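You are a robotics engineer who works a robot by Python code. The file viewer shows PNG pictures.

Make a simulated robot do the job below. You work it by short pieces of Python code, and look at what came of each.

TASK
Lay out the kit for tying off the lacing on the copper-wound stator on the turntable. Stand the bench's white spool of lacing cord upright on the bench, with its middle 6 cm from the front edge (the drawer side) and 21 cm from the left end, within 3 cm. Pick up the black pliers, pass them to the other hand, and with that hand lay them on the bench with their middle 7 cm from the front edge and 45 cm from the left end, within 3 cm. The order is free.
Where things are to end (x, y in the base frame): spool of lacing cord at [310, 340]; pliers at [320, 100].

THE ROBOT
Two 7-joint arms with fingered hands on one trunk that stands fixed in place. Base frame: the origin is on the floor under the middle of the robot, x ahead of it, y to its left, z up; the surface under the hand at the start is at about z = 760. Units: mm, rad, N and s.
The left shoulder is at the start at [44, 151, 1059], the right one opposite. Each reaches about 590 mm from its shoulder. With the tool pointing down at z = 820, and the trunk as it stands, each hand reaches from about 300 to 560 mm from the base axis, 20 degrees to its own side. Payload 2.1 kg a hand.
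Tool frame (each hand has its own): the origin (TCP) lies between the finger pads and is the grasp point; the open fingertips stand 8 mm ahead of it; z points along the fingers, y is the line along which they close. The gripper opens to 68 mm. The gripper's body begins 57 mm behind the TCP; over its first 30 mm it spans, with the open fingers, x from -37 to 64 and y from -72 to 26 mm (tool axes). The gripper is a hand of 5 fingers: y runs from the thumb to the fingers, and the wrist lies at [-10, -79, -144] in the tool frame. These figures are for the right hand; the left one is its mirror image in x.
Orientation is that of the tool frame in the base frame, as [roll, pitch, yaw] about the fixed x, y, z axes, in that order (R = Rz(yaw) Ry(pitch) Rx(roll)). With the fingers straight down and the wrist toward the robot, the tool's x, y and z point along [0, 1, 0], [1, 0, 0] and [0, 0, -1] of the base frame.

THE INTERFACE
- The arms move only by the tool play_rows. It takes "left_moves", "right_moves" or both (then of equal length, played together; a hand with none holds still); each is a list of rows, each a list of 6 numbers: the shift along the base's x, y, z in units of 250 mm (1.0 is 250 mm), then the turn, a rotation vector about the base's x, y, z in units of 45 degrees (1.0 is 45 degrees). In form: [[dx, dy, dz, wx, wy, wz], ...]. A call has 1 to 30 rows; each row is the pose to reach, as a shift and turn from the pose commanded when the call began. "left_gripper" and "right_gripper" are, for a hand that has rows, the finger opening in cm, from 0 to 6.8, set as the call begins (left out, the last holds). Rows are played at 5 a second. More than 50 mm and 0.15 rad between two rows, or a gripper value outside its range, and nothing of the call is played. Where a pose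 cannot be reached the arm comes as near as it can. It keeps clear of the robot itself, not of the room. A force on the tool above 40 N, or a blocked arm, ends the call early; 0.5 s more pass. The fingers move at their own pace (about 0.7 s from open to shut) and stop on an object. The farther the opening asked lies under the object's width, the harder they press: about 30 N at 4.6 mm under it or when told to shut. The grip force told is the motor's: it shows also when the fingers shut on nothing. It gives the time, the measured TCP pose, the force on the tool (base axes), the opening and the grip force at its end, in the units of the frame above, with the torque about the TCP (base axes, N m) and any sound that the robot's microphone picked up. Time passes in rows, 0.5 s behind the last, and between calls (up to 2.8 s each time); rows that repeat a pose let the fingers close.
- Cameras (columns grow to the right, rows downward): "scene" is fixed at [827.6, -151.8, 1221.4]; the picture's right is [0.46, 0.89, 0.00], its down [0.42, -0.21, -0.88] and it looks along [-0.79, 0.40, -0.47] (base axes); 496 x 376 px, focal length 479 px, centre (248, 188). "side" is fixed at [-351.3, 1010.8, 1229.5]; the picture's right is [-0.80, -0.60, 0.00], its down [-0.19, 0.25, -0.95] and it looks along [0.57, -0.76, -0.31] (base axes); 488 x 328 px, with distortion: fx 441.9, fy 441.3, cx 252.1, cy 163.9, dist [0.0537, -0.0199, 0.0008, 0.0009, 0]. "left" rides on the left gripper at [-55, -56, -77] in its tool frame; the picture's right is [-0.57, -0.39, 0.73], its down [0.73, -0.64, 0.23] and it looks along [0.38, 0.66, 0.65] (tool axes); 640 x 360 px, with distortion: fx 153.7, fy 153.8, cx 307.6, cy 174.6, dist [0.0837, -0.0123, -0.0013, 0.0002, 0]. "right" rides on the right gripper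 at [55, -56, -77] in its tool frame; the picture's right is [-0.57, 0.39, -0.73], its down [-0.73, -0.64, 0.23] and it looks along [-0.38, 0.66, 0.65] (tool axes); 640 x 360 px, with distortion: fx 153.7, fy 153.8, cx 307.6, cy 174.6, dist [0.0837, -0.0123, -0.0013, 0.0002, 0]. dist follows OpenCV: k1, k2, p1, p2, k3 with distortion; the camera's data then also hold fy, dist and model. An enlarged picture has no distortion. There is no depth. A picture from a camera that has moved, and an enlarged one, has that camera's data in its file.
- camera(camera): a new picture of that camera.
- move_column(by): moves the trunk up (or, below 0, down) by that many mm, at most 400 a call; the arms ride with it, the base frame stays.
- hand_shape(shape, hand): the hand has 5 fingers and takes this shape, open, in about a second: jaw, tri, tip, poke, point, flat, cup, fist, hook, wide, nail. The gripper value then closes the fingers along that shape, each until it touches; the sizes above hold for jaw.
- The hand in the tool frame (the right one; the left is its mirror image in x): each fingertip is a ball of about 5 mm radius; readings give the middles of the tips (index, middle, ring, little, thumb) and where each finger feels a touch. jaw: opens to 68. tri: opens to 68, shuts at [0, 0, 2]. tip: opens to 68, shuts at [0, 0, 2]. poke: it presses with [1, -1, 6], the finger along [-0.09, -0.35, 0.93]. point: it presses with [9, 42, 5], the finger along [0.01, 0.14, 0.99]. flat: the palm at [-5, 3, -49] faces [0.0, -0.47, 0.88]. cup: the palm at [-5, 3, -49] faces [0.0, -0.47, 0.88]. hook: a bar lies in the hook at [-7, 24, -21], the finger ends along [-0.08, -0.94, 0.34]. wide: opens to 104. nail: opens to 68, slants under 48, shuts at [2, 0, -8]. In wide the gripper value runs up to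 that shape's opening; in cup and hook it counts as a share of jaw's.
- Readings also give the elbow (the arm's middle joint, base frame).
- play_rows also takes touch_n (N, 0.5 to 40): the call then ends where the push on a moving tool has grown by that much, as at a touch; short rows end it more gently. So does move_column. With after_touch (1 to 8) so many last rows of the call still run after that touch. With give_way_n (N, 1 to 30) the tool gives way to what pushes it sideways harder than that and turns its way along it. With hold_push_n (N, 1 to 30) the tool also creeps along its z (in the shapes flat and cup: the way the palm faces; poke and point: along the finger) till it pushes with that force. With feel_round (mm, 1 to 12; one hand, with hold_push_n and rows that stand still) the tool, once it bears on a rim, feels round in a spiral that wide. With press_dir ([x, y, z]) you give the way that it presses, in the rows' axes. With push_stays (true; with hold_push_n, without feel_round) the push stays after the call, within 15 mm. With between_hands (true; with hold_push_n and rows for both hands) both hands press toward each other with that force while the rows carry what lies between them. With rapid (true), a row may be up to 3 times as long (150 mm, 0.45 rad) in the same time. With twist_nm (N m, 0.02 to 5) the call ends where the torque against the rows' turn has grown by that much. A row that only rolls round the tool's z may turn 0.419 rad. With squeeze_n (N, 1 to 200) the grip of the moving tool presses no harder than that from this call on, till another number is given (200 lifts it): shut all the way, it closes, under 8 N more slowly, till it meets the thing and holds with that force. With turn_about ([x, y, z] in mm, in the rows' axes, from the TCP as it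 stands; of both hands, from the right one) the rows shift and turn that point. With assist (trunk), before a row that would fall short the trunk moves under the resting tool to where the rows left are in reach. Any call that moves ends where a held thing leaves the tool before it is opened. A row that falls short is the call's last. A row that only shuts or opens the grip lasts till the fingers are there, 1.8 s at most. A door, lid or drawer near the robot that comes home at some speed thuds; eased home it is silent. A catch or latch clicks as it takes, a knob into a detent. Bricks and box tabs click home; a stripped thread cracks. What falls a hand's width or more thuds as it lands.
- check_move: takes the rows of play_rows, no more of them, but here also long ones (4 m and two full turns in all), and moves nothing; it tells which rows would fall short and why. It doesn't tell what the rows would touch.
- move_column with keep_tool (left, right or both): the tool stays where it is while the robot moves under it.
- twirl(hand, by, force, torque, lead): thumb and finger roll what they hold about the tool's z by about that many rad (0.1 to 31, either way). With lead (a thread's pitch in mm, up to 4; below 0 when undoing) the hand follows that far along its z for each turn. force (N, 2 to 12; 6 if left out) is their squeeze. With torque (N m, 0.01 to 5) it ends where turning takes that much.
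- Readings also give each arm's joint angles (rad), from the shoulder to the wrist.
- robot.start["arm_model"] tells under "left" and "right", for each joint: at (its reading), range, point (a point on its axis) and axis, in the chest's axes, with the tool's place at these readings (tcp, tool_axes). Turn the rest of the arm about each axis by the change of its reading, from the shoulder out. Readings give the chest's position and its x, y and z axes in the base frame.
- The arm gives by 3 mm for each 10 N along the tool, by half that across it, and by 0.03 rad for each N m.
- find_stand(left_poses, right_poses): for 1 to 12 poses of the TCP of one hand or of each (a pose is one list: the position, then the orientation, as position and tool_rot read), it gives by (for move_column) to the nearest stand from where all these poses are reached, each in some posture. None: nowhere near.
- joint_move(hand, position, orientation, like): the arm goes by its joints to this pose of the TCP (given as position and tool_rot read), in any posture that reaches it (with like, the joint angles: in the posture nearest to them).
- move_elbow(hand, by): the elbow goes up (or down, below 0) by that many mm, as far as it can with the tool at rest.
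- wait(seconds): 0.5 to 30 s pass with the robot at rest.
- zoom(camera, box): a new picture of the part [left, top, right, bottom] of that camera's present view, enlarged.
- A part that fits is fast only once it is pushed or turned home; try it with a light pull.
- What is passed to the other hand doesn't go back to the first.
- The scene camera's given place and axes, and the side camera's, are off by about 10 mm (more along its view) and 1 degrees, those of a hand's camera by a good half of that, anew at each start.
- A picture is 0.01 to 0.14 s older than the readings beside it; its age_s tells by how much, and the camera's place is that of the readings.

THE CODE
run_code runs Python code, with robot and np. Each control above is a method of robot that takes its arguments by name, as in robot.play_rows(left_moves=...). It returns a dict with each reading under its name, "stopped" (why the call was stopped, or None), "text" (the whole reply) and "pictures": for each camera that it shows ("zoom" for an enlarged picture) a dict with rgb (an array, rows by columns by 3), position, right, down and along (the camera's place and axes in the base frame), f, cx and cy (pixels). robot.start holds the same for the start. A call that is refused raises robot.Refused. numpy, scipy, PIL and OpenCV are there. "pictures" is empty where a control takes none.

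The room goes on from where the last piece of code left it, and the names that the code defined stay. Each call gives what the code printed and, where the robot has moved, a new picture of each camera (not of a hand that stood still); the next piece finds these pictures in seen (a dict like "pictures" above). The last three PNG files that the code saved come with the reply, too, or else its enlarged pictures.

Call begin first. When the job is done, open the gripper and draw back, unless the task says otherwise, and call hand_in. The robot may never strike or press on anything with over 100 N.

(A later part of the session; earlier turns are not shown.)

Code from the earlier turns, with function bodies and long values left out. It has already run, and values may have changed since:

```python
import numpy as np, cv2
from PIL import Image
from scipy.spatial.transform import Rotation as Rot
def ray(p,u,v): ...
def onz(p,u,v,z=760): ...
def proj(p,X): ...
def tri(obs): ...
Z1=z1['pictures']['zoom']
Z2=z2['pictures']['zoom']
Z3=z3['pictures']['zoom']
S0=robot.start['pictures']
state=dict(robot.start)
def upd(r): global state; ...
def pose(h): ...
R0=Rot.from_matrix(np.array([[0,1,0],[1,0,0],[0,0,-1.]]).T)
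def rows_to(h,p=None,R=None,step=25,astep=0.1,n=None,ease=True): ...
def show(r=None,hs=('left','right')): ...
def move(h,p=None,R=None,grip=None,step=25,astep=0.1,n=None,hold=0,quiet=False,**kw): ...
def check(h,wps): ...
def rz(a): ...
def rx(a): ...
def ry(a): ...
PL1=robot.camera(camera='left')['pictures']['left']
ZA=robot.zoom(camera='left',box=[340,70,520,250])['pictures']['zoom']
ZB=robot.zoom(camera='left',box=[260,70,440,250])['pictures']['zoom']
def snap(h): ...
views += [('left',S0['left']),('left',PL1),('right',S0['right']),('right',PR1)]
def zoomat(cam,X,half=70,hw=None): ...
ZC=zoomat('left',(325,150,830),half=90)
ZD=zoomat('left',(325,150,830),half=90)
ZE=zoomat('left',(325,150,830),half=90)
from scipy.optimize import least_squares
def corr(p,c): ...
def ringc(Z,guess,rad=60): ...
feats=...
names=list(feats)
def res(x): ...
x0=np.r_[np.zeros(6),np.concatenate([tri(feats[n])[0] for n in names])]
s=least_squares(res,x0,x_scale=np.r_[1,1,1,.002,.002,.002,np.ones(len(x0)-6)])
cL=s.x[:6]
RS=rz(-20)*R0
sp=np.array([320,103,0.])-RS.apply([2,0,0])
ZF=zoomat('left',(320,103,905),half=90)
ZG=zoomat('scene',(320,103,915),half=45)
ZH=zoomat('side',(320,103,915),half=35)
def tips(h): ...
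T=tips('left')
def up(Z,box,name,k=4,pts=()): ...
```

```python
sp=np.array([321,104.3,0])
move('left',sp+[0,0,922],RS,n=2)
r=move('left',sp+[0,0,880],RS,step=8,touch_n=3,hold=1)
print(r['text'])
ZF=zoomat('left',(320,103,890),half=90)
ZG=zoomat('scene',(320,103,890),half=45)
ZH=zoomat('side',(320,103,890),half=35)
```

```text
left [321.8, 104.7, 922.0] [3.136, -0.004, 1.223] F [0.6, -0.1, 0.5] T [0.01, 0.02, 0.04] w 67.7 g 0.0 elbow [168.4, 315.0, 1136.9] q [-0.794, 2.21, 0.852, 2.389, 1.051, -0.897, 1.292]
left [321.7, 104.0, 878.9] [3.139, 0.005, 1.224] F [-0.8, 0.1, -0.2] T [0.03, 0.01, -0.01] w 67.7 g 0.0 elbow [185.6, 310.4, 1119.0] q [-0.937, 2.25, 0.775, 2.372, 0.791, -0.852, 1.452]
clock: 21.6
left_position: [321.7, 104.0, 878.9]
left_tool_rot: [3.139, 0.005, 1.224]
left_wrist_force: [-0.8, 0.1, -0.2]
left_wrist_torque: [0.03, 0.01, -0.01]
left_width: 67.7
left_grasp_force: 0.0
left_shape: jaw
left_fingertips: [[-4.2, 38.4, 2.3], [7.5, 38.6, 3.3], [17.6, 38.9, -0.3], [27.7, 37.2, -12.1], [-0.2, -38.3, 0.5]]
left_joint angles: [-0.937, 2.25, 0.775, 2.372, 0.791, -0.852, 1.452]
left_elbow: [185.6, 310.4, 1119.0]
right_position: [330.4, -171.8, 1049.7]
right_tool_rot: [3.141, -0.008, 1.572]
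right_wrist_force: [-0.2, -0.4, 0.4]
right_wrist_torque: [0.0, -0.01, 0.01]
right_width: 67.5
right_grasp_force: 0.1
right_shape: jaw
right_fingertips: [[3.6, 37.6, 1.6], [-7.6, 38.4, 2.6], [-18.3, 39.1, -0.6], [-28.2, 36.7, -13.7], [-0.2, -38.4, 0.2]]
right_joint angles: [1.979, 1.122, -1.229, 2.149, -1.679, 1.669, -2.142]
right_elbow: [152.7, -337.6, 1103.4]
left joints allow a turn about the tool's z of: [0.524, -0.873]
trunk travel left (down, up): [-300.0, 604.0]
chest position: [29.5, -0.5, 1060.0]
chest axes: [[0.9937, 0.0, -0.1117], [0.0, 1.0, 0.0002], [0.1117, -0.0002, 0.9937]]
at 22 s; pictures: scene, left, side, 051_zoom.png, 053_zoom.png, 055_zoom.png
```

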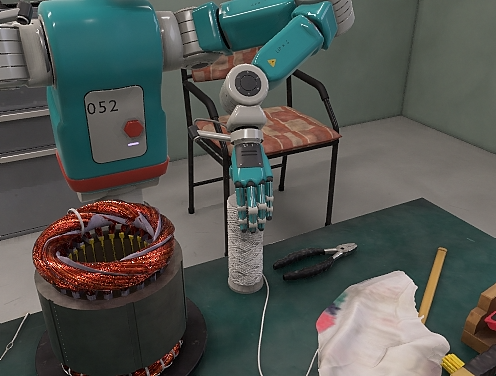

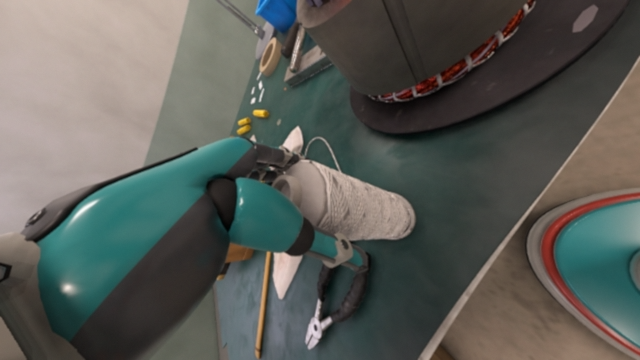

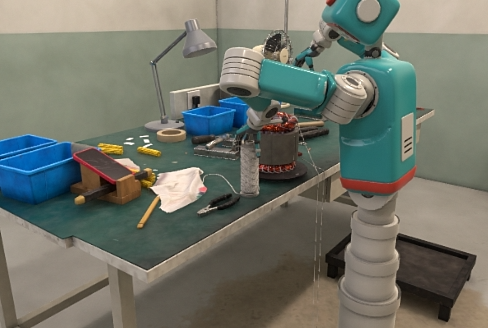

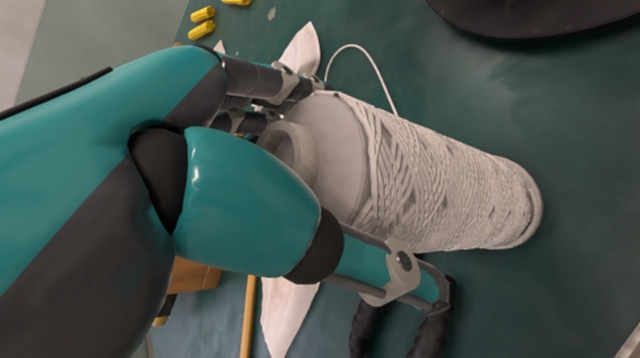

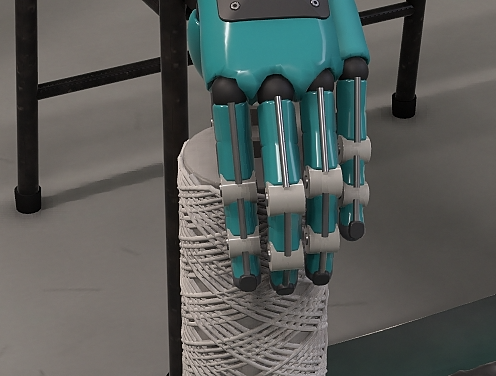

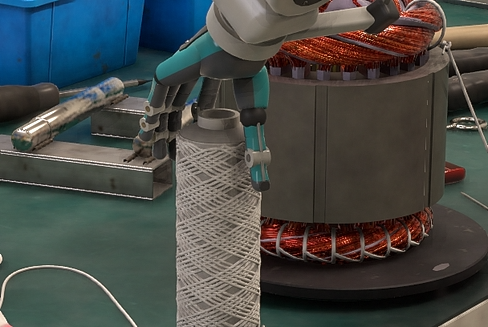

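```python
Z6=[[0]*6]
r=upd(robot.play_rows(left_moves=Z6*6,left_gripper=0,squeeze_n=6)); print(r['text'])
r=upd(robot.play_rows(left_moves=Z6*4,left_gripper=0,squeeze_n=15)); print(r['text'])
ZG=zoomat('scene',(320,103,840),half=70)
ZH=zoomat('side',(320,103,840),half=50)
```

```text
clock: 23.7
left_position: [321.5, 104.0, 878.8]
left_tool_rot: [3.139, 0.005, 1.224]
left_wrist_force: [-0.1, -0.4, 0.6]
left_mean force: [0.1, -0.24, 0.21]
left_wrist_torque: [0.0, -0.01, -0.02]
left_width: 43.4
left_grasp_force: 6.2
left_shape: jaw
left_fingertips: [[-4.1, 24.8, 1.9], [7.2, 25.7, 2.7], [19.3, 20.9, 0.0], [27.8, 22.6, -8.0], [-1.4, -26.5, 2.5]]
left_touch: [[-3.2, 22.6, 3.1], [7.3, 22.5, 2.8], [17.2, 19.1, 0.2], -, [-0.1, -24.5, 2.0]]
left_joint angles: [-0.939, 2.25, 0.775, 2.372, 0.791, -0.852, 1.45]
left_elbow: [185.6, 310.4, 1119.0]
right_position: [330.4, -171.8, 1049.6]
right_tool_rot: [3.141, -0.008, 1.572]
right_wrist_force: [0.6, 0.4, 0.6]
right_mean force: [-0.08, -0.05, 0.0]
right_wrist_torque: [0.0, 0.02, 0.04]
right_width: 67.5
right_grasp_force: 0.0
right_shape: jaw
right_fingertips: [[3.6, 37.6, 1.6], [-7.6, 38.4, 2.6], [-18.3, 39.1, -0.6], [-28.2, 36.7, -13.7], [-0.2, -38.4, 0.2]]
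right_joint angles: [1.979, 1.122, -1.229, 2.149, -1.679, 1.669, -2.142]
right_elbow: [152.7, -337.6, 1103.4]
left joints allow a turn about the tool's z of: [0.524, -0.873]
trunk travel left (down, up): [-300.0, 604.0]
chest position: [29.5, -0.5, 1060.0]
chest axes: [[0.9937, 0.0, -0.1117], [0.0, 1.0, 0.0002], [0.1117, -0.0002, 0.9937]]
clock: 24.7
left_position: [321.6, 104.2, 878.7]
left_tool_rot: [3.139, 0.005, 1.224]
left_wrist_force: [0.2, 0.2, -0.2]
left_mean force: [-0.2, 0.3, 0.12]
left_wrist_torque: [-0.04, 0.0, 0.01]
left_width: 37.6
left_grasp_force: 14.9
left_shape: jaw
left_fingertips: [[-4.8, 23.6, 3.5], [6.7, 24.4, 2.9], [17.7, 21.2, -0.7], [28.6, 20.5, -8.4], [-0.9, -26.6, 2.3]]
left_touch: [[-4.4, 22.2, 3.5], [5.4, 23.0, 3.1], [16.7, 19.4, 0.3], -, [0.0, -24.2, 2.7]]
left_joint angles: [-0.939, 2.25, 0.775, 2.372, 0.789, -0.852, 1.452]
left_elbow: [185.6, 310.4, 1119.0]
right_position: [330.4, -171.7, 1049.6]
right_tool_rot: [3.141, -0.008, 1.572]
right_wrist_force: [-0.6, 0.0, 0.2]
right_mean force: [-0.2, -0.07, -0.25]
right_wrist_torque: [0.01, -0.01, -0.02]
right_width: 67.5
right_grasp_force: 0.0
right_shape: jaw
right_fingertips: [[3.6, 37.6, 1.6], [-7.6, 38.4, 2.6], [-18.3, 39.1, -0.6], [-28.2, 36.7, -13.7], [-0.2, -38.4, 0.2]]
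right_joint angles: [1.979, 1.122, -1.229, 2.149, -1.679, 1.669, -2.142]
right_elbow: [152.7, -337.6, 1103.4]
left joints allow a turn about the tool's z of: [0.524, -0.873]
trunk travel left (down, up): [-300.0, 604.0]
chest position: [29.5, -0.4, 1060.0]
chest axes: [[0.9937, 0.0, -0.1117], [0.0, 1.0, 0.0001], [0.1117, -0.0001, 0.9937]]
at 25 s; pictures: scene, left, side, 060_zoom.png, 062_zoom.png
```

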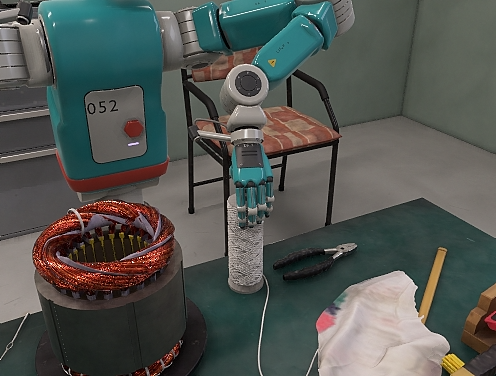

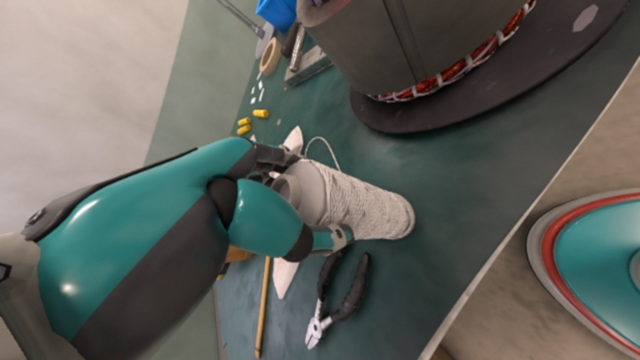

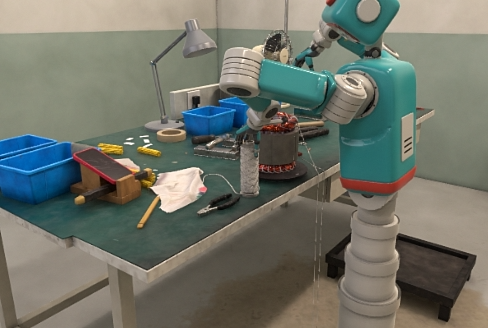

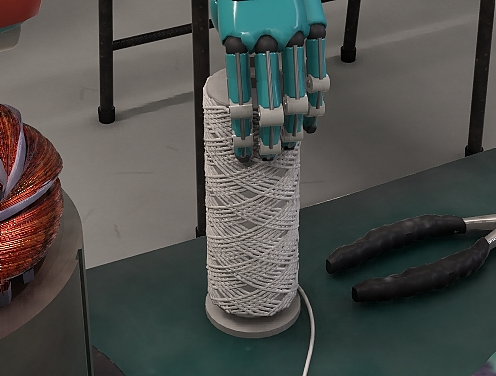

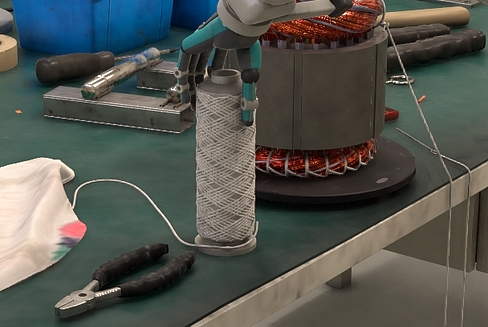

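```python
r=move('left',sp+[0,0,899],RS,step=5,hold=3)
print(r['text'])
ZG=zoomat('scene',(380,103,790),half=80)
ZH=zoomat('side',(380,103,800),half=50)
ZF=zoomat('left',(400,103,780),half=90)
```

```text
left [322.1, 105.1, 899.4] [-3.135, -0.007, 1.222] F [1.7, -0.3, -2.1] T [0.01, 0.0, 0.01] w 37.3 g 15.0 elbow [177.2, 309.2, 1134.4] q [-0.833, 2.251, 0.777, 2.386, 0.927, -0.857, 1.386]
clock: 26.3
left_position: [322.1, 105.1, 899.4]
left_tool_rot: [-3.135, -0.007, 1.222]
left_wrist_force: [1.7, -0.3, -2.1]
left_mean force: [0.05, -0.04, -1.66]
left_wrist_torque: [0.01, 0.0, 0.01]
left_width: 37.3
left_grasp_force: 15.0
left_shape: jaw
left_fingertips: [[-4.8, 23.6, 3.5], [6.7, 24.4, 2.9], [17.7, 21.2, -0.7], [28.6, 20.5, -8.4], [-0.9, -26.6, 2.3]]
left_touch: [[-3.9, 21.8, 4.0], [5.3, 22.8, 3.5], [15.8, 19.1, -0.4], -, [0.9, -23.6, 2.5]]
left_joint angles: [-0.833, 2.251, 0.777, 2.386, 0.927, -0.857, 1.386]
left_elbow: [177.2, 309.2, 1134.4]
right_position: [330.4, -171.7, 1049.6]
right_tool_rot: [3.141, -0.008, 1.572]
right_wrist_force: [-0.1, -0.3, 1.3]
right_mean force: [-0.03, 0.21, -0.44]
right_wrist_torque: [0.0, 0.01, -0.01]
right_width: 67.5
right_grasp_force: 0.1
right_shape: jaw
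right_fingertips: [[3.6, 37.6, 1.6], [-7.6, 38.4, 2.6], [-18.3, 39.1, -0.6], [-28.2, 36.7, -13.7], [-0.2, -38.4, 0.2]]
right_joint angles: [1.979, 1.122, -1.229, 2.149, -1.679, 1.669, -2.142]
right_elbow: [152.7, -337.6, 1103.4]
left joints allow a turn about the tool's z of: [0.349, -1.047]
trunk travel left (down, up): [-300.0, 604.0]
chest position: [29.6, -0.4, 1060.0]
chest axes: [[0.9937, 0.0, -0.1118], [0.0, 1.0, 0.0001], [0.1118, -0.0001, 0.9937]]
at 26 s; pictures: scene, left, side, 066_zoom.png, 068_zoom.png, 070_zoom.png
```

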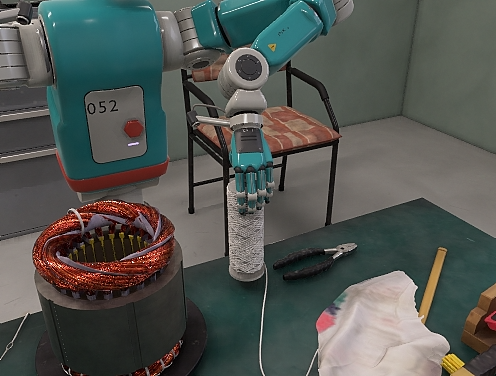

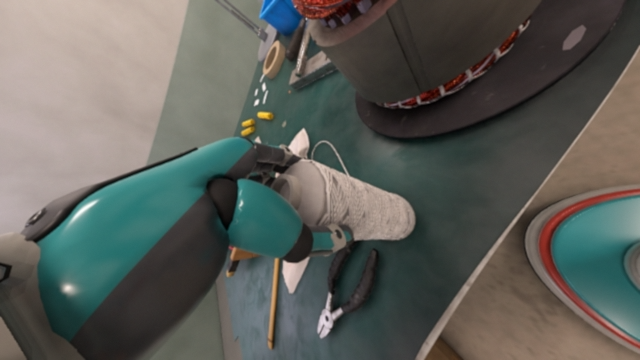

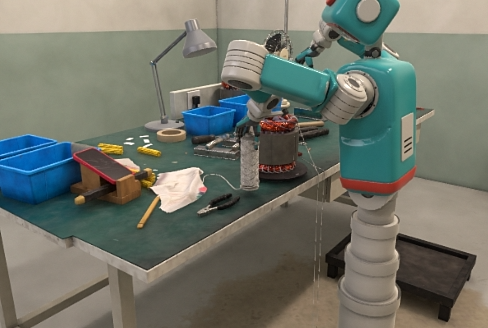

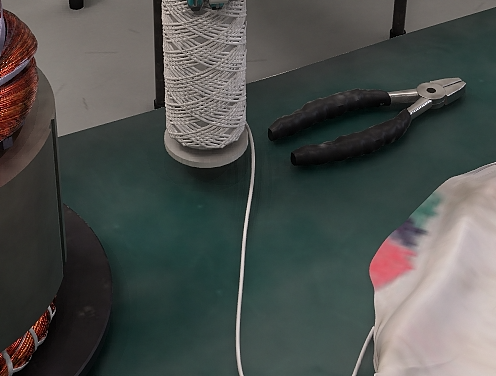

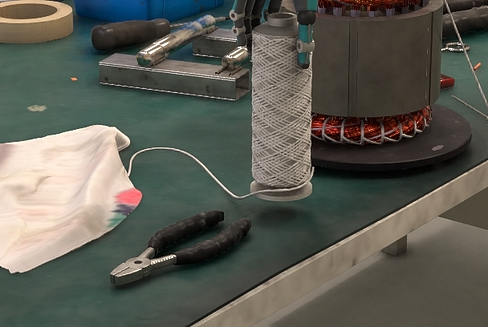

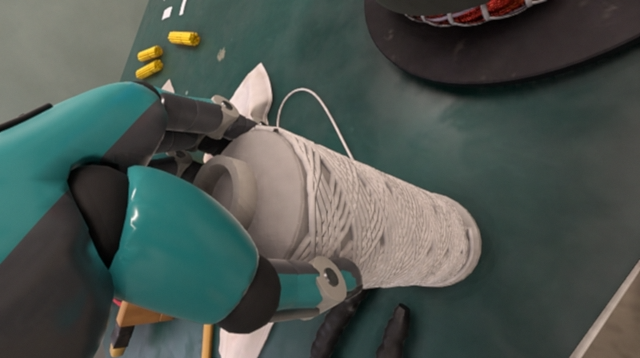

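```python
r=move('left',sp+[0,0,925],RS,step=8)
r=move('left',(322,220,925),RS,step=12,hold=3)
print(r['left_mean force'],r.get('left_touch'))
ZG=zoomat('scene',(380,200,790),half=80)
ZH=zoomat('side',(380,200,800),half=50)
ZF=zoomat('left',(400,150,780),half=110)
```

```text
left [319.3, 104.0, 926.2] [-3.141, 0.006, 1.221] F [0.0, 0.5, -1.0] T [0.01, 0.0, 0.03] w 37.3 g 14.8 elbow [166.6, 312.3, 1147.7] q [-0.719, 2.238, 0.791, 2.396, 1.079, -0.855, 1.311]
left [321.8, 220.3, 923.9] [3.139, 0.0, 1.222] F [-0.2, -0.2, -2.0] T [-0.05, -0.01, 0.01] w 37.0 g 14.5 elbow [76.8, 368.4, 1075.7] q [-0.401, 1.646, 0.525, 2.244, 1.361, -0.941, 0.452]
[-0.23, 0.04, -1.61] [[-3.3, 22.1, 3.6], [7.4, 22.1, 2.3], [17.0, 19.4, -0.1], None, [0.8, -25.0, 1.1]]
at 30 s; pictures: scene, left, side, 075_zoom.png, 077_zoom.png, 079_zoom.png
```

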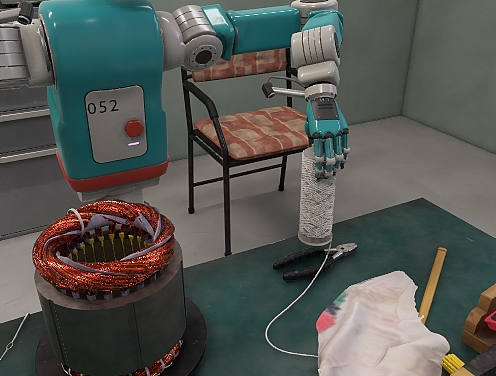

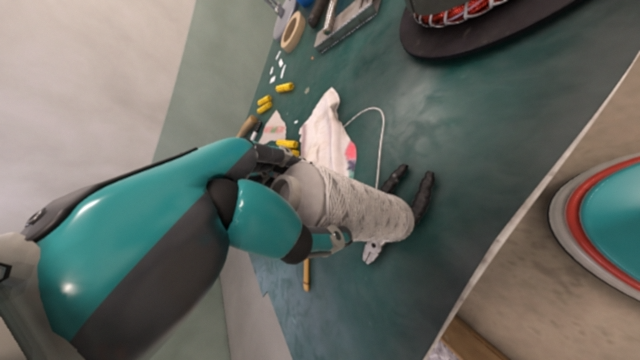

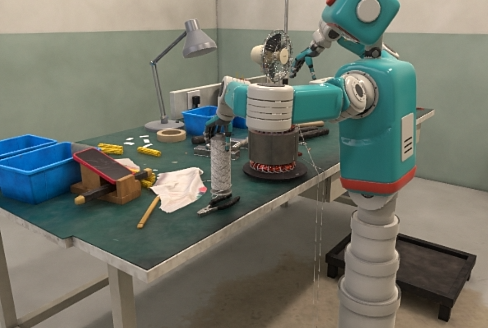

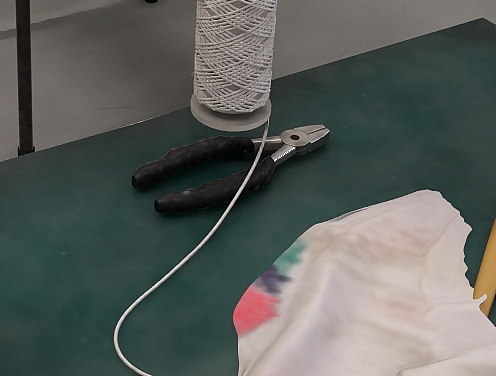

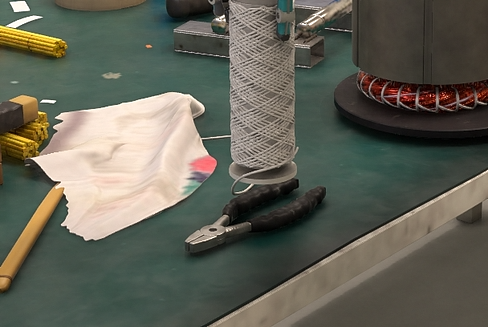

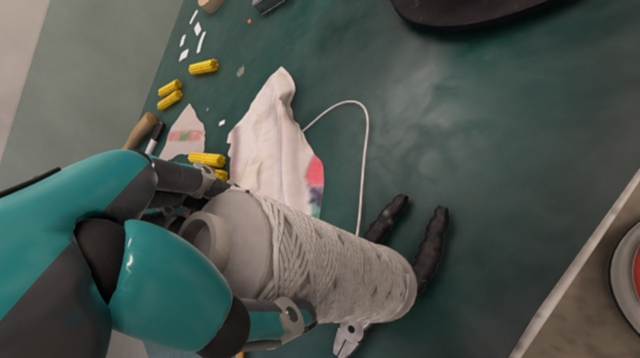

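```python
r=move('left',(322,345,925),RS,step=12,hold=3)
print(r['left_mean force'],r.get('left_touch'))
ZG=zoomat('scene',(380,260,790),half=80)
ZH=zoomat('side',(380,260,800),half=50)
ZF=zoomat('left',(380,250,780),half=110)
```

```text
left [323.0, 343.8, 926.4] [3.139, 0.0, 1.222] F [0.2, 0.3, -1.7] T [0.04, -0.03, 0.0] w 38.3 g 15.5 elbow [50.4, 368.1, 1024.9] q [-0.339, 1.368, 0.675, 1.77, 1.607, -1.194, -0.29]
[-0.3, -0.1, -1.77] [[-3.1, 22.2, 2.5], [6.7, 22.0, 2.3], [16.9, 18.7, -0.1], None, [0.6, -25.1, 1.8]]
at 34 s; pictures: scene, left, side, 083_zoom.png, 085_zoom.png, 087_zoom.png
```

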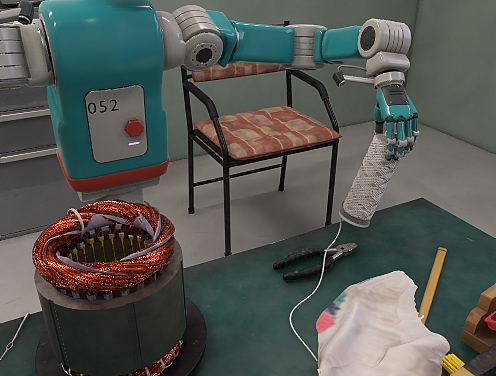

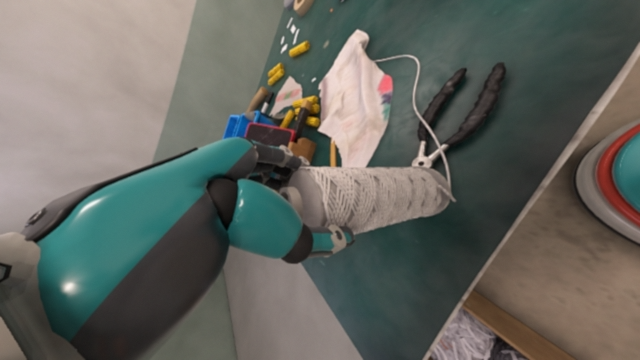

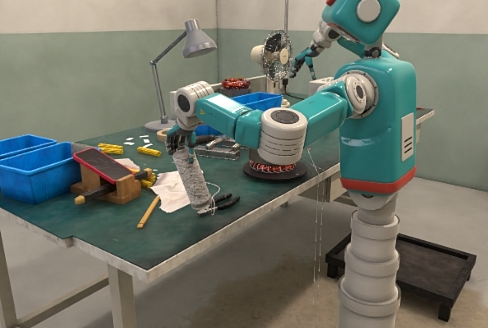

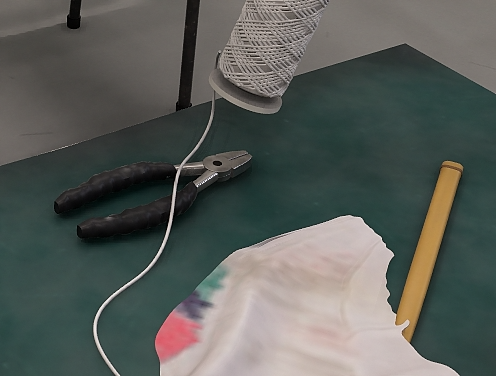

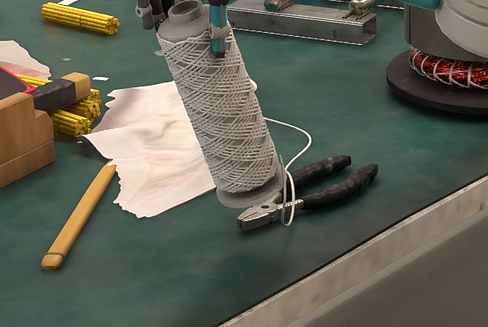

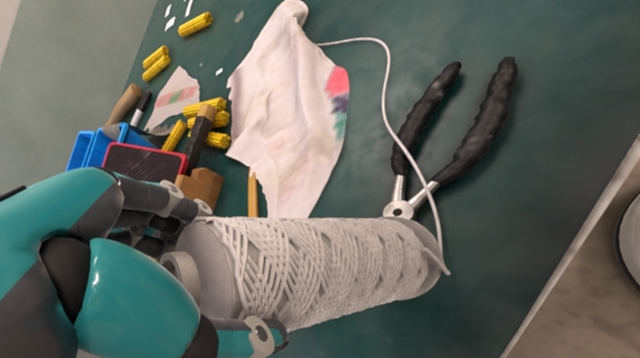

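```python
r=upd(robot.wait(seconds=4)); print(r['text'])
ZG=zoomat('scene',(320,310,830),half=45)
ZH=zoomat('side',(320,310,830),half=35)
ZF=robot.zoom(camera='left',box=[330,10,510,130])['pictures']['zoom']
```

```text
clock: 37.9
left_position: [323.1, 343.8, 926.3]
left_tool_rot: [3.139, 0.0, 1.222]
left_wrist_force: [0.0, 1.1, -2.0]
left_mean force: [0.11, 0.05, -1.96]
left_wrist_torque: [0.04, 0.02, 0.0]
left_width: 36.9
left_grasp_force: 14.8
left_shape: jaw
left_fingertips: [[-4.7, 23.8, 2.8], [8.5, 24.8, 2.7], [17.7, 21.2, -0.7], [28.6, 20.5, -8.4], [-0.3, -27.2, 1.8]]
left_touch: [[-2.4, 21.8, 3.2], [7.7, 22.1, 2.5], [16.1, 18.7, 0.6], -, [0.5, -23.9, 1.9]]
left_joint angles: [-0.339, 1.368, 0.675, 1.768, 1.607, -1.194, -0.29]
left_elbow: [50.4, 368.1, 1024.9]
right_position: [329.2, -171.0, 1049.3]
right_tool_rot: [-3.141, -0.006, 1.571]
right_wrist_force: [0.2, -0.3, 0.4]
right_mean force: [0.06, 0.15, 0.0]
right_wrist_torque: [-0.01, 0.04, 0.01]
right_width: 67.5
right_grasp_force: 0.1
right_shape: jaw
right_fingertips: [[3.6, 37.6, 1.6], [-7.6, 38.4, 2.6], [-18.3, 39.1, -0.6], [-28.2, 36.7, -13.7], [-0.2, -38.4, 0.2]]
right_joint angles: [1.977, 1.121, -1.23, 2.147, -1.682, 1.667, -2.143]
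right_elbow: [152.7, -337.6, 1103.4]
trunk travel left (down, up): [-300.0, 604.0]
chest position: [27.7, 0.3, 1060.8]
chest axes: [[0.9938, -0.0001, -0.111], [0.0, 1.0, -0.001], [0.111, 0.001, 0.9938]]
at 38 s; pictures: scene, side, 091_zoom.png, 093_zoom.png, 094_zoom.png
```

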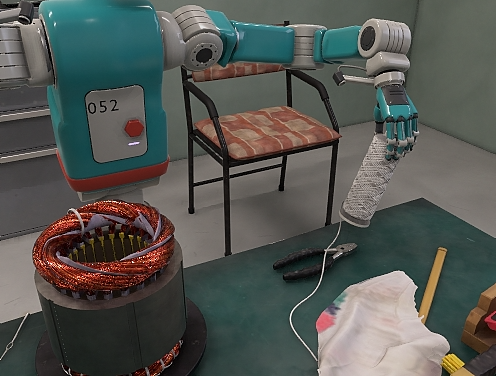

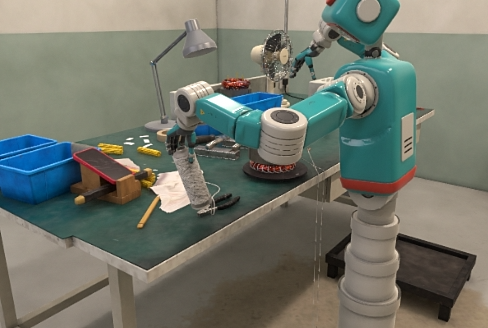

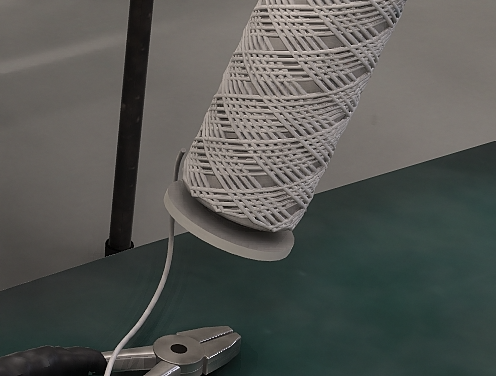

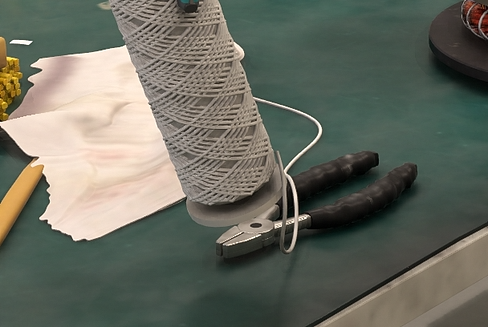

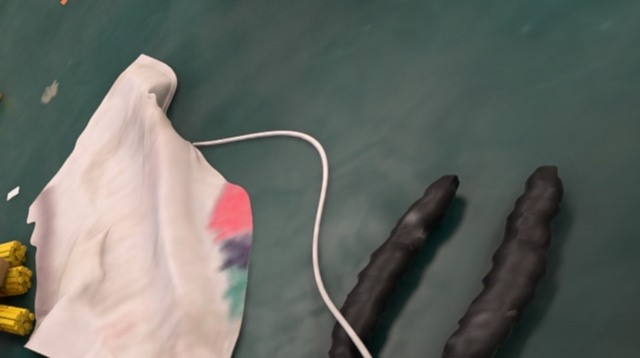

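```python
def plane(Z,a,b):
    o,d1=ray(Z,*a);_,d2=ray(Z,*b);n=np.cross(d1,d2);return n/np.linalg.norm(n)
def axis(lines):
    N=np.array([plane(*l) for l in lines]); v=np.linalg.svd(N)[2][-1]; v*=np.sign(v[2]); return v,(N@v).round(3)
ax,rr=axis([(ZG,(258,0),(183,165)),(ZG,(405,8),(300,220)),(ZH,(111,0),(185,190)),(ZH,(222,10),(276,178))])
print(ax,rr,np.degrees(np.arccos(ax[2])))
# calibrate scene & side roughly with known points
known=[((321.5,105.5,909),(Z1,119.5,75),(Z2,293,79)),((330.5,275,774),(Z1,347,208),(Z2,184,250)),((318,157.5,767),(Z1,188,250),(Z2,266,221)),((346,158,767),(Z1,211,275),(Z2,245,213))]
def fit(i):
    def f(c):
        out=[]
        for k in known:
            p,u,v=k[i]; o,d=ray(corr(p,c),u,v); out+=list(np.cross(d,np.array(k[0])-o)/1.5)
        return np.r_[out,c[:3]/10,c[3:]/0.017]
    s=least_squares(f,np.zeros(6),x_scale=[1,1,1,.002,.002,.002]); print(s.x.round(4),np.abs(s.fun).max()); return s.x
cS=fit(1); cD=fit(2)
G=corr(ZG,cS);H=corr(ZH,cD)
ax,rr=axis([(G,(258,0),(183,165)),(G,(405,8),(300,220)),(H,(111,0),(185,190)),(H,(222,10),(276,178))])
print(ax,rr,np.degrees(np.arccos(ax[2])))
print('base',tri([(G,229,222),(H,237,205)]),'attach',tri([(G,181,153),(H,277,152)]))
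F=corr(ZF,cL)
for uv in [(195,144),(290,133),(324,165),(316,260),(365,350)]: print(onz(F,*uv,762).round())
print('old end',onz(corr(ZA,cL),220,106,762),onz(corr(ZC,cL),219,143,762),onz(corr(ZB,cL),328,188,762))
print('old attach',onz(corr(ZA,cL),441,172,770),onz(corr(ZC,cL),432,105,770))
```

```text
[0.14954925 0.23240337 0.96105343] [ 0.003  0.003 -0.016  0.022] 16.04323480479881
[ 2.2893e+00  6.9335e+00  5.0487e+00  3.6000e-03 -9.0000e-04 -1.2600e-02] 0.7410054689590096
[-0.4096 -0.9225  0.0291 -0.0102  0.0119  0.0059] 0.7497023347357299
[0.12540944 0.24694402 0.96088039] [ 0.002  0.004 -0.014  0.02 ] 16.07907049316931
base (array([306. , 314.5, 805.6]), [0.6, 0.6]) attach (array([291.3, 299.2, 832.8]), [0.9, 0.9])
[494. 114. 762.]
[432. 119. 762.]
[405. 139. 762.]
[385. 188. 762.]
[346. 227. 762.]
old end [480.89773847 126.0435364  762.        ] [482.40522701 124.74520224 762.        ] [481.22928214 126.90030141 762.        ]
old attach [303.36455069  86.09692177 770.        ] [301.81369939  83.72522667 770.        ]
at 38 s; pictures: none, as the robot has not moved
```

```python
def ortho(p,name,xr=(230,600),yr=(0,560),z=762,k=1.5,marks=()):
    xs=np.arange(xr[1],xr[0],-1/k); ys=np.arange(yr[1],yr[0],-1/k)
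    X,Y=np.meshgrid(xs,ys,indexing='ij'); P=np.stack([X,Y,np.full_like(X,z)],-1).reshape(-1,3)-np.array(p['position'])
    C=np.stack([P@np.array(p['right']),P@np.array(p['down']),P@np.array(p['along'])],-1)
    K=np.array([[p['f'],0,p['cx']],[0,p.get('fy',p['f']),p['cy']],[0,0,1.]])
    d=np.array(p.get('dist') if p.get('dist') is not None else [0]*5,float)
    xn=C[:,0]/C[:,2];yn=C[:,1]/C[:,2];r2=xn**2+yn**2
    g=1+d[0]*r2+d[1]*r2**2
    xd=xn*g+2*d[2]*xn*yn+d[3]*(r2+2*xn**2); yd=yn*g+d[2]*(r2+2*yn**2)+2*d[3]*xn*yn
    u=K[0,0]*xd+K[0,2]; v=K[1,1]*yd+K[1,2]
    bad=(C[:,2]<=0)|(r2>5.5); u[bad]=-10
    im=cv2.remap(p['rgb'],u.reshape(X.shape).astype(np.float32),v.reshape(X.shape).astype(np.float32),cv2.INTER_CUBIC)
    im=np.clip(255*(im/255.)**0.75,0,255).astype(np.uint8)
    st=50 if k<3 else 20
    for x in range(int(np.ceil(xr[0]/st)*st),xr[1],st):
        r_=int((xr[1]-x)*k); im[r_,::3]=(255,255,0); cv2.putText(im,str(x),(2,r_-2),0,.4,(255,255,0))
    for y in range(int(np.ceil((yr[0]+1)/st)*st),yr[1],st):
        c=int((yr[1]-y)*k); im[::3,c]=(255,255,0); cv2.putText(im,str(y),(c+2,12),0,.4,(255,255,0))
    for m in marks: cv2.circle(im,(int((yr[1]-m[1])*k),int((xr[1]-m[0])*k)),4,(255,0,0),-1)
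    Image.fromarray(im).save(name)
ortho(corr(views[-1][1],cL),'a.png')
ax=np.array([0.135,0.248,0.959]);ax/=np.linalg.norm(ax)
w=np.cross(ax,[0,0,1]); w=w/np.linalg.norm(w)*np.arccos(ax[2])
RU=Rot.from_rotvec(w)*pose('left')[1]
print(RU.as_euler('xyz'))
check('left',[((335,320,960),RU),((370,280,980),rz(30)*RU),((410,280,960),rz(60)*RU),((390,350,930),rz(60)*RU),((310,340,900),rz(60)*RU),((310,340,875),rz(60)*RU)])
r=upd(robot.play_rows(left_moves=Z6*3,left_gripper=0,squeeze_n=22))
r=move('left',(330,320,960),RU,step=8,astep=0.04,hold=3)
print(r['text'])
ZG=zoomat('scene',(330,310,860),half=70)
ZH=zoomat('side',(330,310,860),half=50)
Image.fromarray(ZG['rgb']).save('b.png');Image.fromarray(ZH['rgb']).save('c.png')
```

```text
[ 3.09511499 -0.28305206  1.22825366]
every row is in reach
left fingertips at the last pose, as now bent (base frame): [[330.0, 353.0, 871.0], [323.0, 362.0, 875.0], [314.0, 366.0, 880.0], [309.0, 371.0, 891.0], [288.0, 323.0, 871.0]]
left [328.4, 319.8, 960.0] [3.102, -0.283, 1.223] F [-1.0, 0.1, -1.7] T [0.02, -0.01, 0.03] w 33.6 g 22.3 elbow [52.9, 367.4, 1028.4] q [-0.326, 1.379, 0.749, 2.073, 1.297, -1.236, -0.058]
clock: 40.9
left_position: [328.4, 319.8, 960.0]
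left_tool_rot: [3.102, -0.283, 1.223]
left_wrist_force: [-1.0, 0.1, -1.7]
left_mean force: [0.3, -0.34, -1.58]
left_wrist_torque: [0.02, -0.01, 0.03]
left_width: 33.6
left_grasp_force: 22.3
left_shape: jaw
left_fingertips: [[-2.2, 24.4, 3.0], [7.1, 25.1, 2.8], [19.1, 21.5, -0.5], [28.6, 20.5, -8.4], [0.3, -26.1, 1.7]]
left_touch: [[-3.3, 21.2, 2.8], [6.7, 21.8, 1.3], [18.4, 19.2, -0.2], -, [0.2, -24.3, 2.0]]
left_joint angles: [-0.326, 1.379, 0.749, 2.073, 1.297, -1.236, -0.058]
left_elbow: [52.9, 367.4, 1028.4]
right_position: [329.2, -171.2, 1049.3]
right_tool_rot: [-3.141, -0.006, 1.571]
right_wrist_force: [-0.3, 1.1, 0.6]
right_mean force: [-0.15, 0.28, 0.25]
right_wrist_torque: [0.03, 0.02, 0.01]
right_width: 67.5
right_grasp_force: 0.0
right_shape: jaw
right_fingertips: [[3.6, 37.6, 1.6], [-7.6, 38.4, 2.6], [-18.3, 39.1, -0.6], [-28.2, 36.7, -13.7], [-0.2, -38.4, 0.2]]
right_joint angles: [1.977, 1.121, -1.23, 2.147, -1.682, 1.667, -2.143]
right_elbow: [152.7, -337.6, 1103.4]
left joints allow a turn about the tool's z of: [2.967, -2.618]
trunk travel left (down, up): [-300.0, 604.0]
chest position: [27.7, 0.1, 1060.8]
chest axes: [[0.9938, -0.0001, -0.111], [0.0, 1.0, -0.0009], [0.111, 0.0009, 0.9938]]
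at 41 s; pictures: scene, left, side, a.png, b.png, c.png
```

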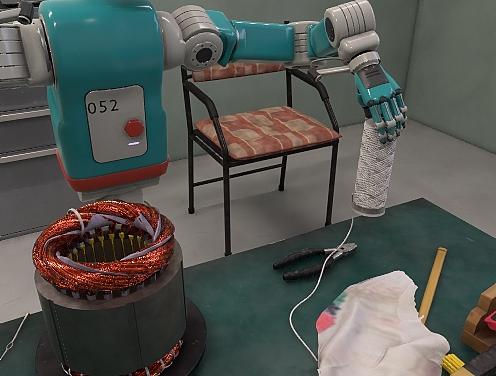

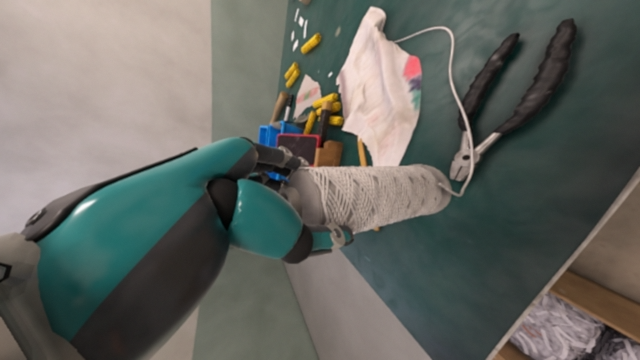

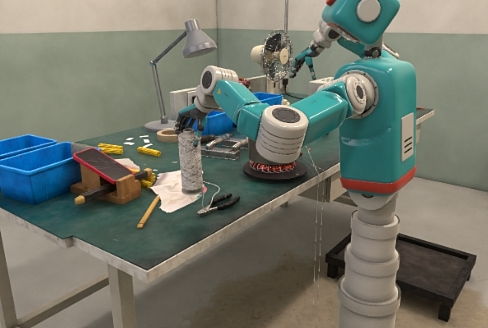

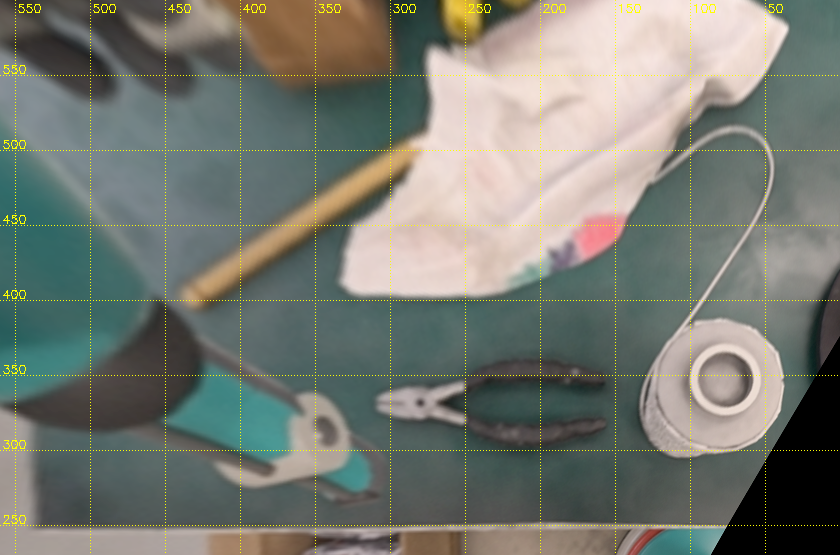

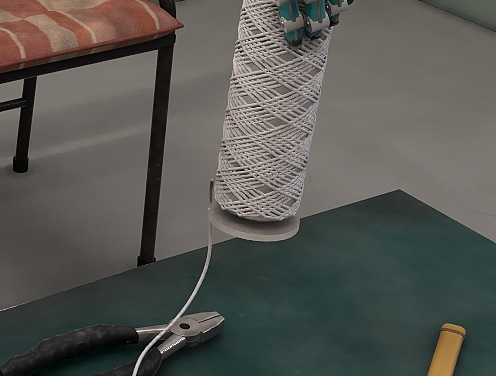

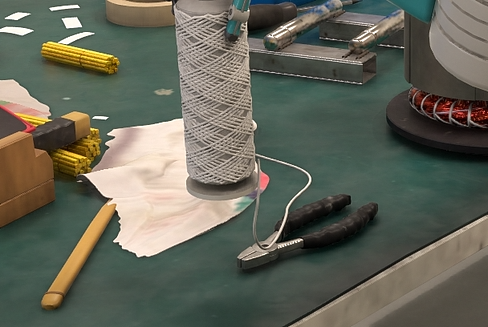

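```python
r=move('left',(365,275,1000),rz(30)*RU,step=8,astep=0.05)
r=move('left',(415,270,985),rz(60)*RU,step=8,astep=0.05,hold=2)
ZG=zoomat('scene',(380,260,830),half=90)
ZH=zoomat('side',(380,260,830),half=60)
```

```text
left [365.4, 273.9, 999.3] [3.092, -0.283, 1.752] F [0.1, 0.2, -2.0] T [0.01, -0.02, 0.01] w 32.9 g 21.5 elbow [112.0, 345.0, 1140.4] q [-0.421, 1.993, 0.698, 2.051, 1.227, -1.29, 0.922]
left [416.6, 271.0, 985.1] [3.092, -0.288, 2.274] F [0.4, -0.2, -1.6] T [-0.05, 0.0, 0.01] w 33.0 g 22.1 elbow [184.6, 281.6, 1160.0] q [-0.737, 2.414, 0.761, 1.597, 1.344, -1.412, 1.346]
at 47 s; pictures: scene, left, side, 107_zoom.png, 109_zoom.png
```

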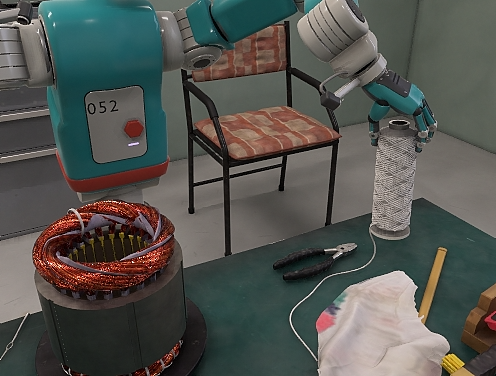

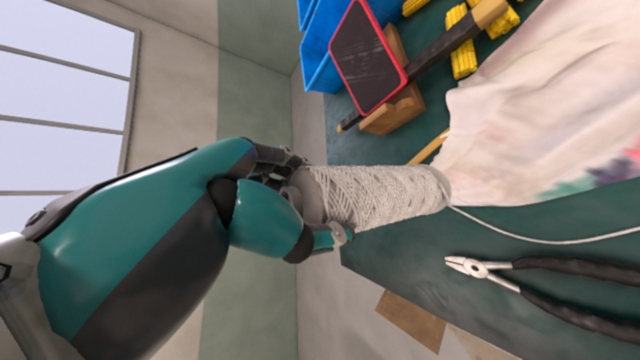

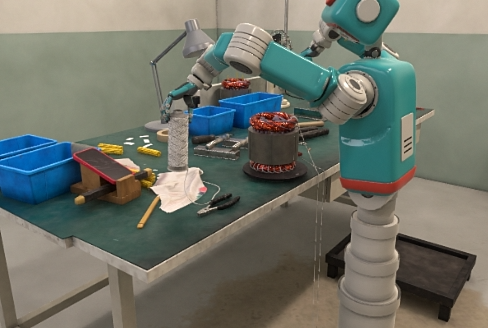

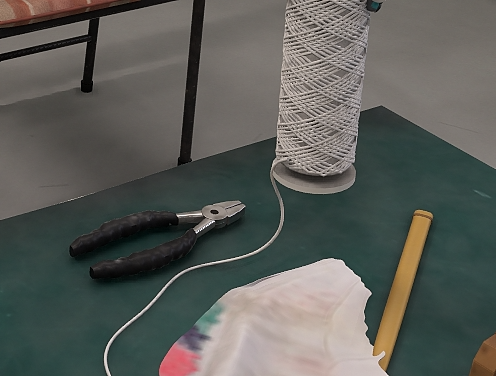

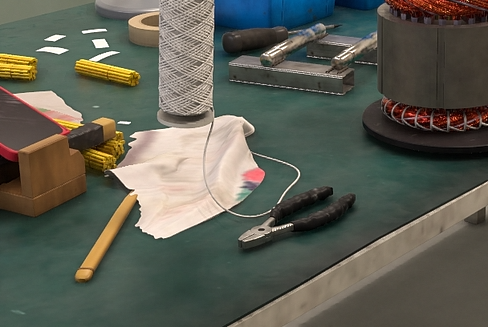

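```python
RV=rz(60)*RU
r=move('left',(425,300,935),RV,step=7)
r=move('left',(400,345,905),RV,step=7,hold=2)
ZG=zoomat('scene',(380,280,810),half=80)
ZH=zoomat('side',(380,280,810),half=50)
```

```text
left [423.8, 299.2, 933.6] [3.101, -0.283, 2.272] F [0.1, -0.4, -1.3] T [-0.01, -0.02, 0.0] w 32.0 g 22.0 elbow [191.9, 291.4, 1138.7] q [-0.869, 2.368, 0.702, 1.534, 1.25, -1.26, 1.363]
left [399.6, 347.2, 907.1] [3.096, -0.281, 2.279] F [0.5, -0.5, -2.1] T [-0.02, -0.01, -0.01] w 32.7 g 22.5 elbow [168.3, 324.3, 1125.6] q [-0.84, 2.18, 0.602, 1.621, 1.11, -1.175, 1.361]
at 52 s; pictures: scene, left, side, 114_zoom.png, 116_zoom.png
```

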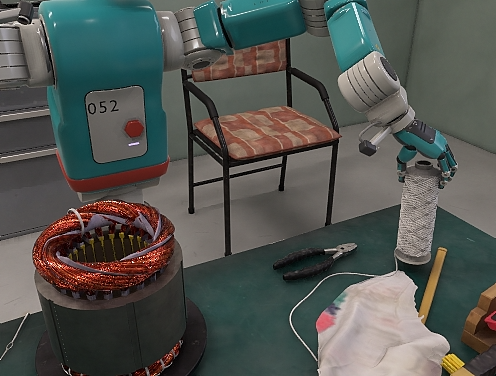

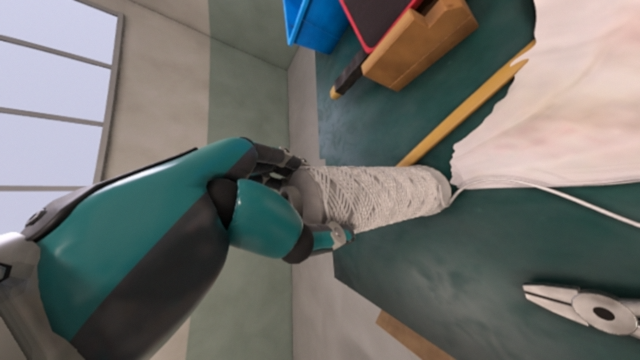

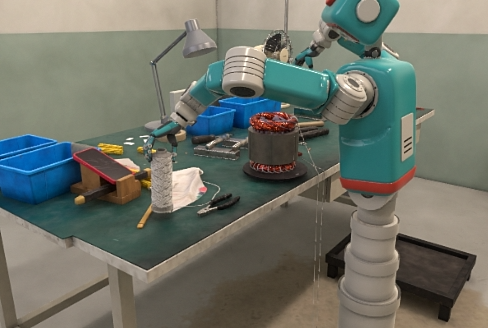

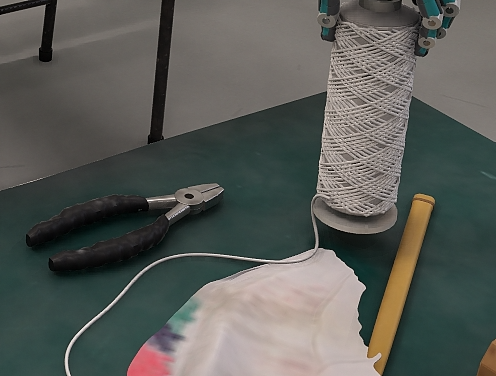

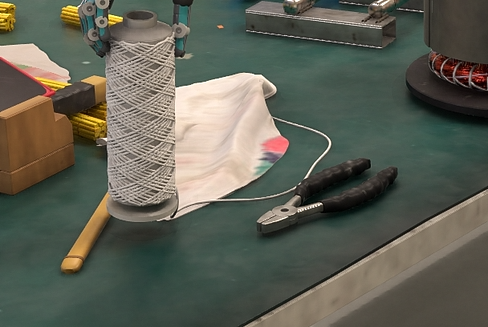

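```python
RV=rz(80)*RU
check('left',[((360,360,905),rz(70)*RU),((308,343,905),RV),((308,343,875),RV),((308,343,960),RV)])
r=move('left',(360,360,905),rz(70)*RU,step=7,astep=0.04)
r=move('left',(308,343,903),RV,step=7,astep=0.04,hold=3)
ZG=zoomat('scene',(310,340,830),half=65)
ZH=zoomat('side',(310,340,830),half=48)
```

```text
every row is in reach
left fingertips at the last pose, as now bent (base frame): [[323.0, 361.0, 956.0], [314.0, 368.0, 960.0], [304.0, 368.0, 965.0], [297.0, 371.0, 976.0], [296.0, 319.0, 956.0]]
left [360.4, 359.1, 904.3] [3.094, -0.283, 2.449] F [-0.1, -0.3, -2.5] T [-0.03, -0.01, 0.0] w 32.7 g 21.9 elbow [146.2, 337.1, 1118.3] q [-0.744, 2.065, 0.539, 1.77, 1.07, -1.33, 1.504]
left [307.8, 342.8, 902.1] [3.092, -0.281, 2.624] F [-0.2, 0.5, -1.1] T [-0.02, 0.02, 0.02] w 32.2 g 22.2 elbow [122.1, 348.6, 1107.2] q [-0.656, 1.936, 0.524, 2.039, 1.042, -1.6, 1.733]
at 56 s; pictures: scene, left, side, 122_zoom.png, 124_zoom.png
```

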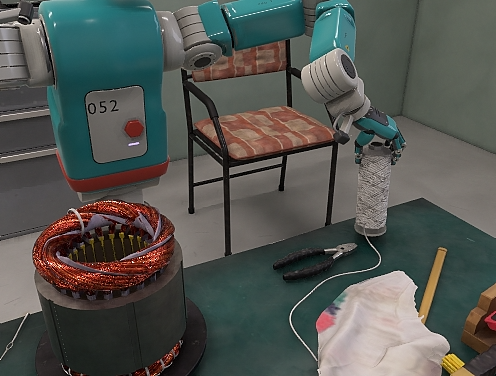

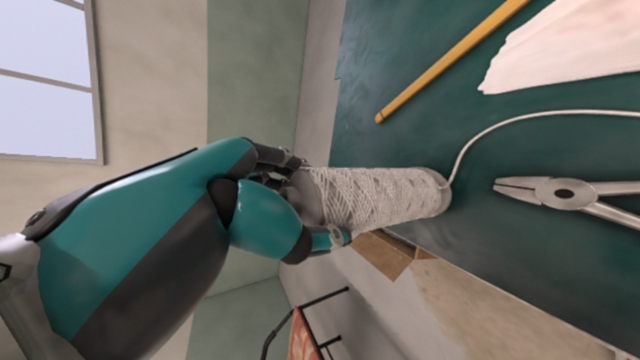

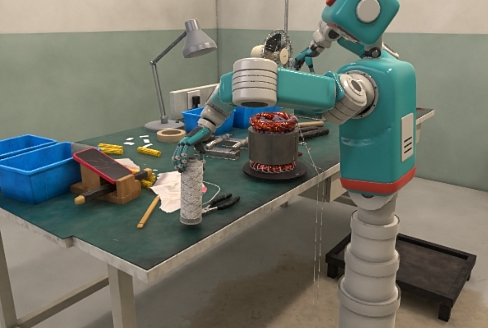

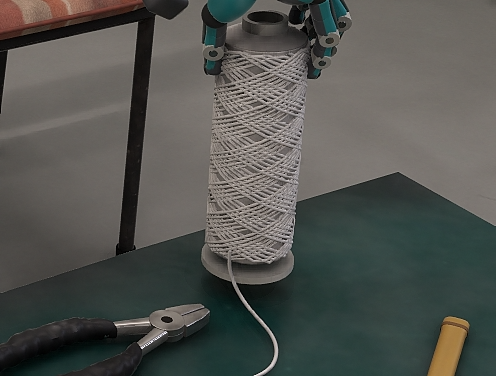

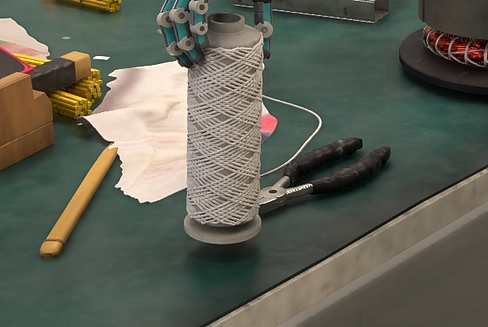

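```python
G=corr(ZG,cS);H=corr(ZH,cD)
tp=tri([(G,266,18),(H,226,18)]); bs=tri([(G,247.5,261),(H,222.5,226)])
print(tp,bs); v=tp[0]-bs[0]; print(v/np.linalg.norm(v),np.linalg.norm(v))
ax,rr=axis([(G,(215,80),(206,245)),(G,(306,85),(293,250)),(H,(188,75),(187,210)),(H,(263,65),(259,210))])
print(ax,rr)
up(ZG,(170,0,360,300),'a.png',3);up(ZH,(140,0,310,260),'b.png',3)
```

```text
(array([300.7, 344.5, 929.2]), [0.7, 0.7]) (array([310.9, 347.4, 779.7]), [0.3, 0.3])
[-0.06805643 -0.01934938  0.99749382] 149.87561509465107
[-0.01523322 -0.0773498   0.99688764] [ 0.002 -0.007 -0.005  0.   ]
at 56 s; pictures: a.png, b.png
```

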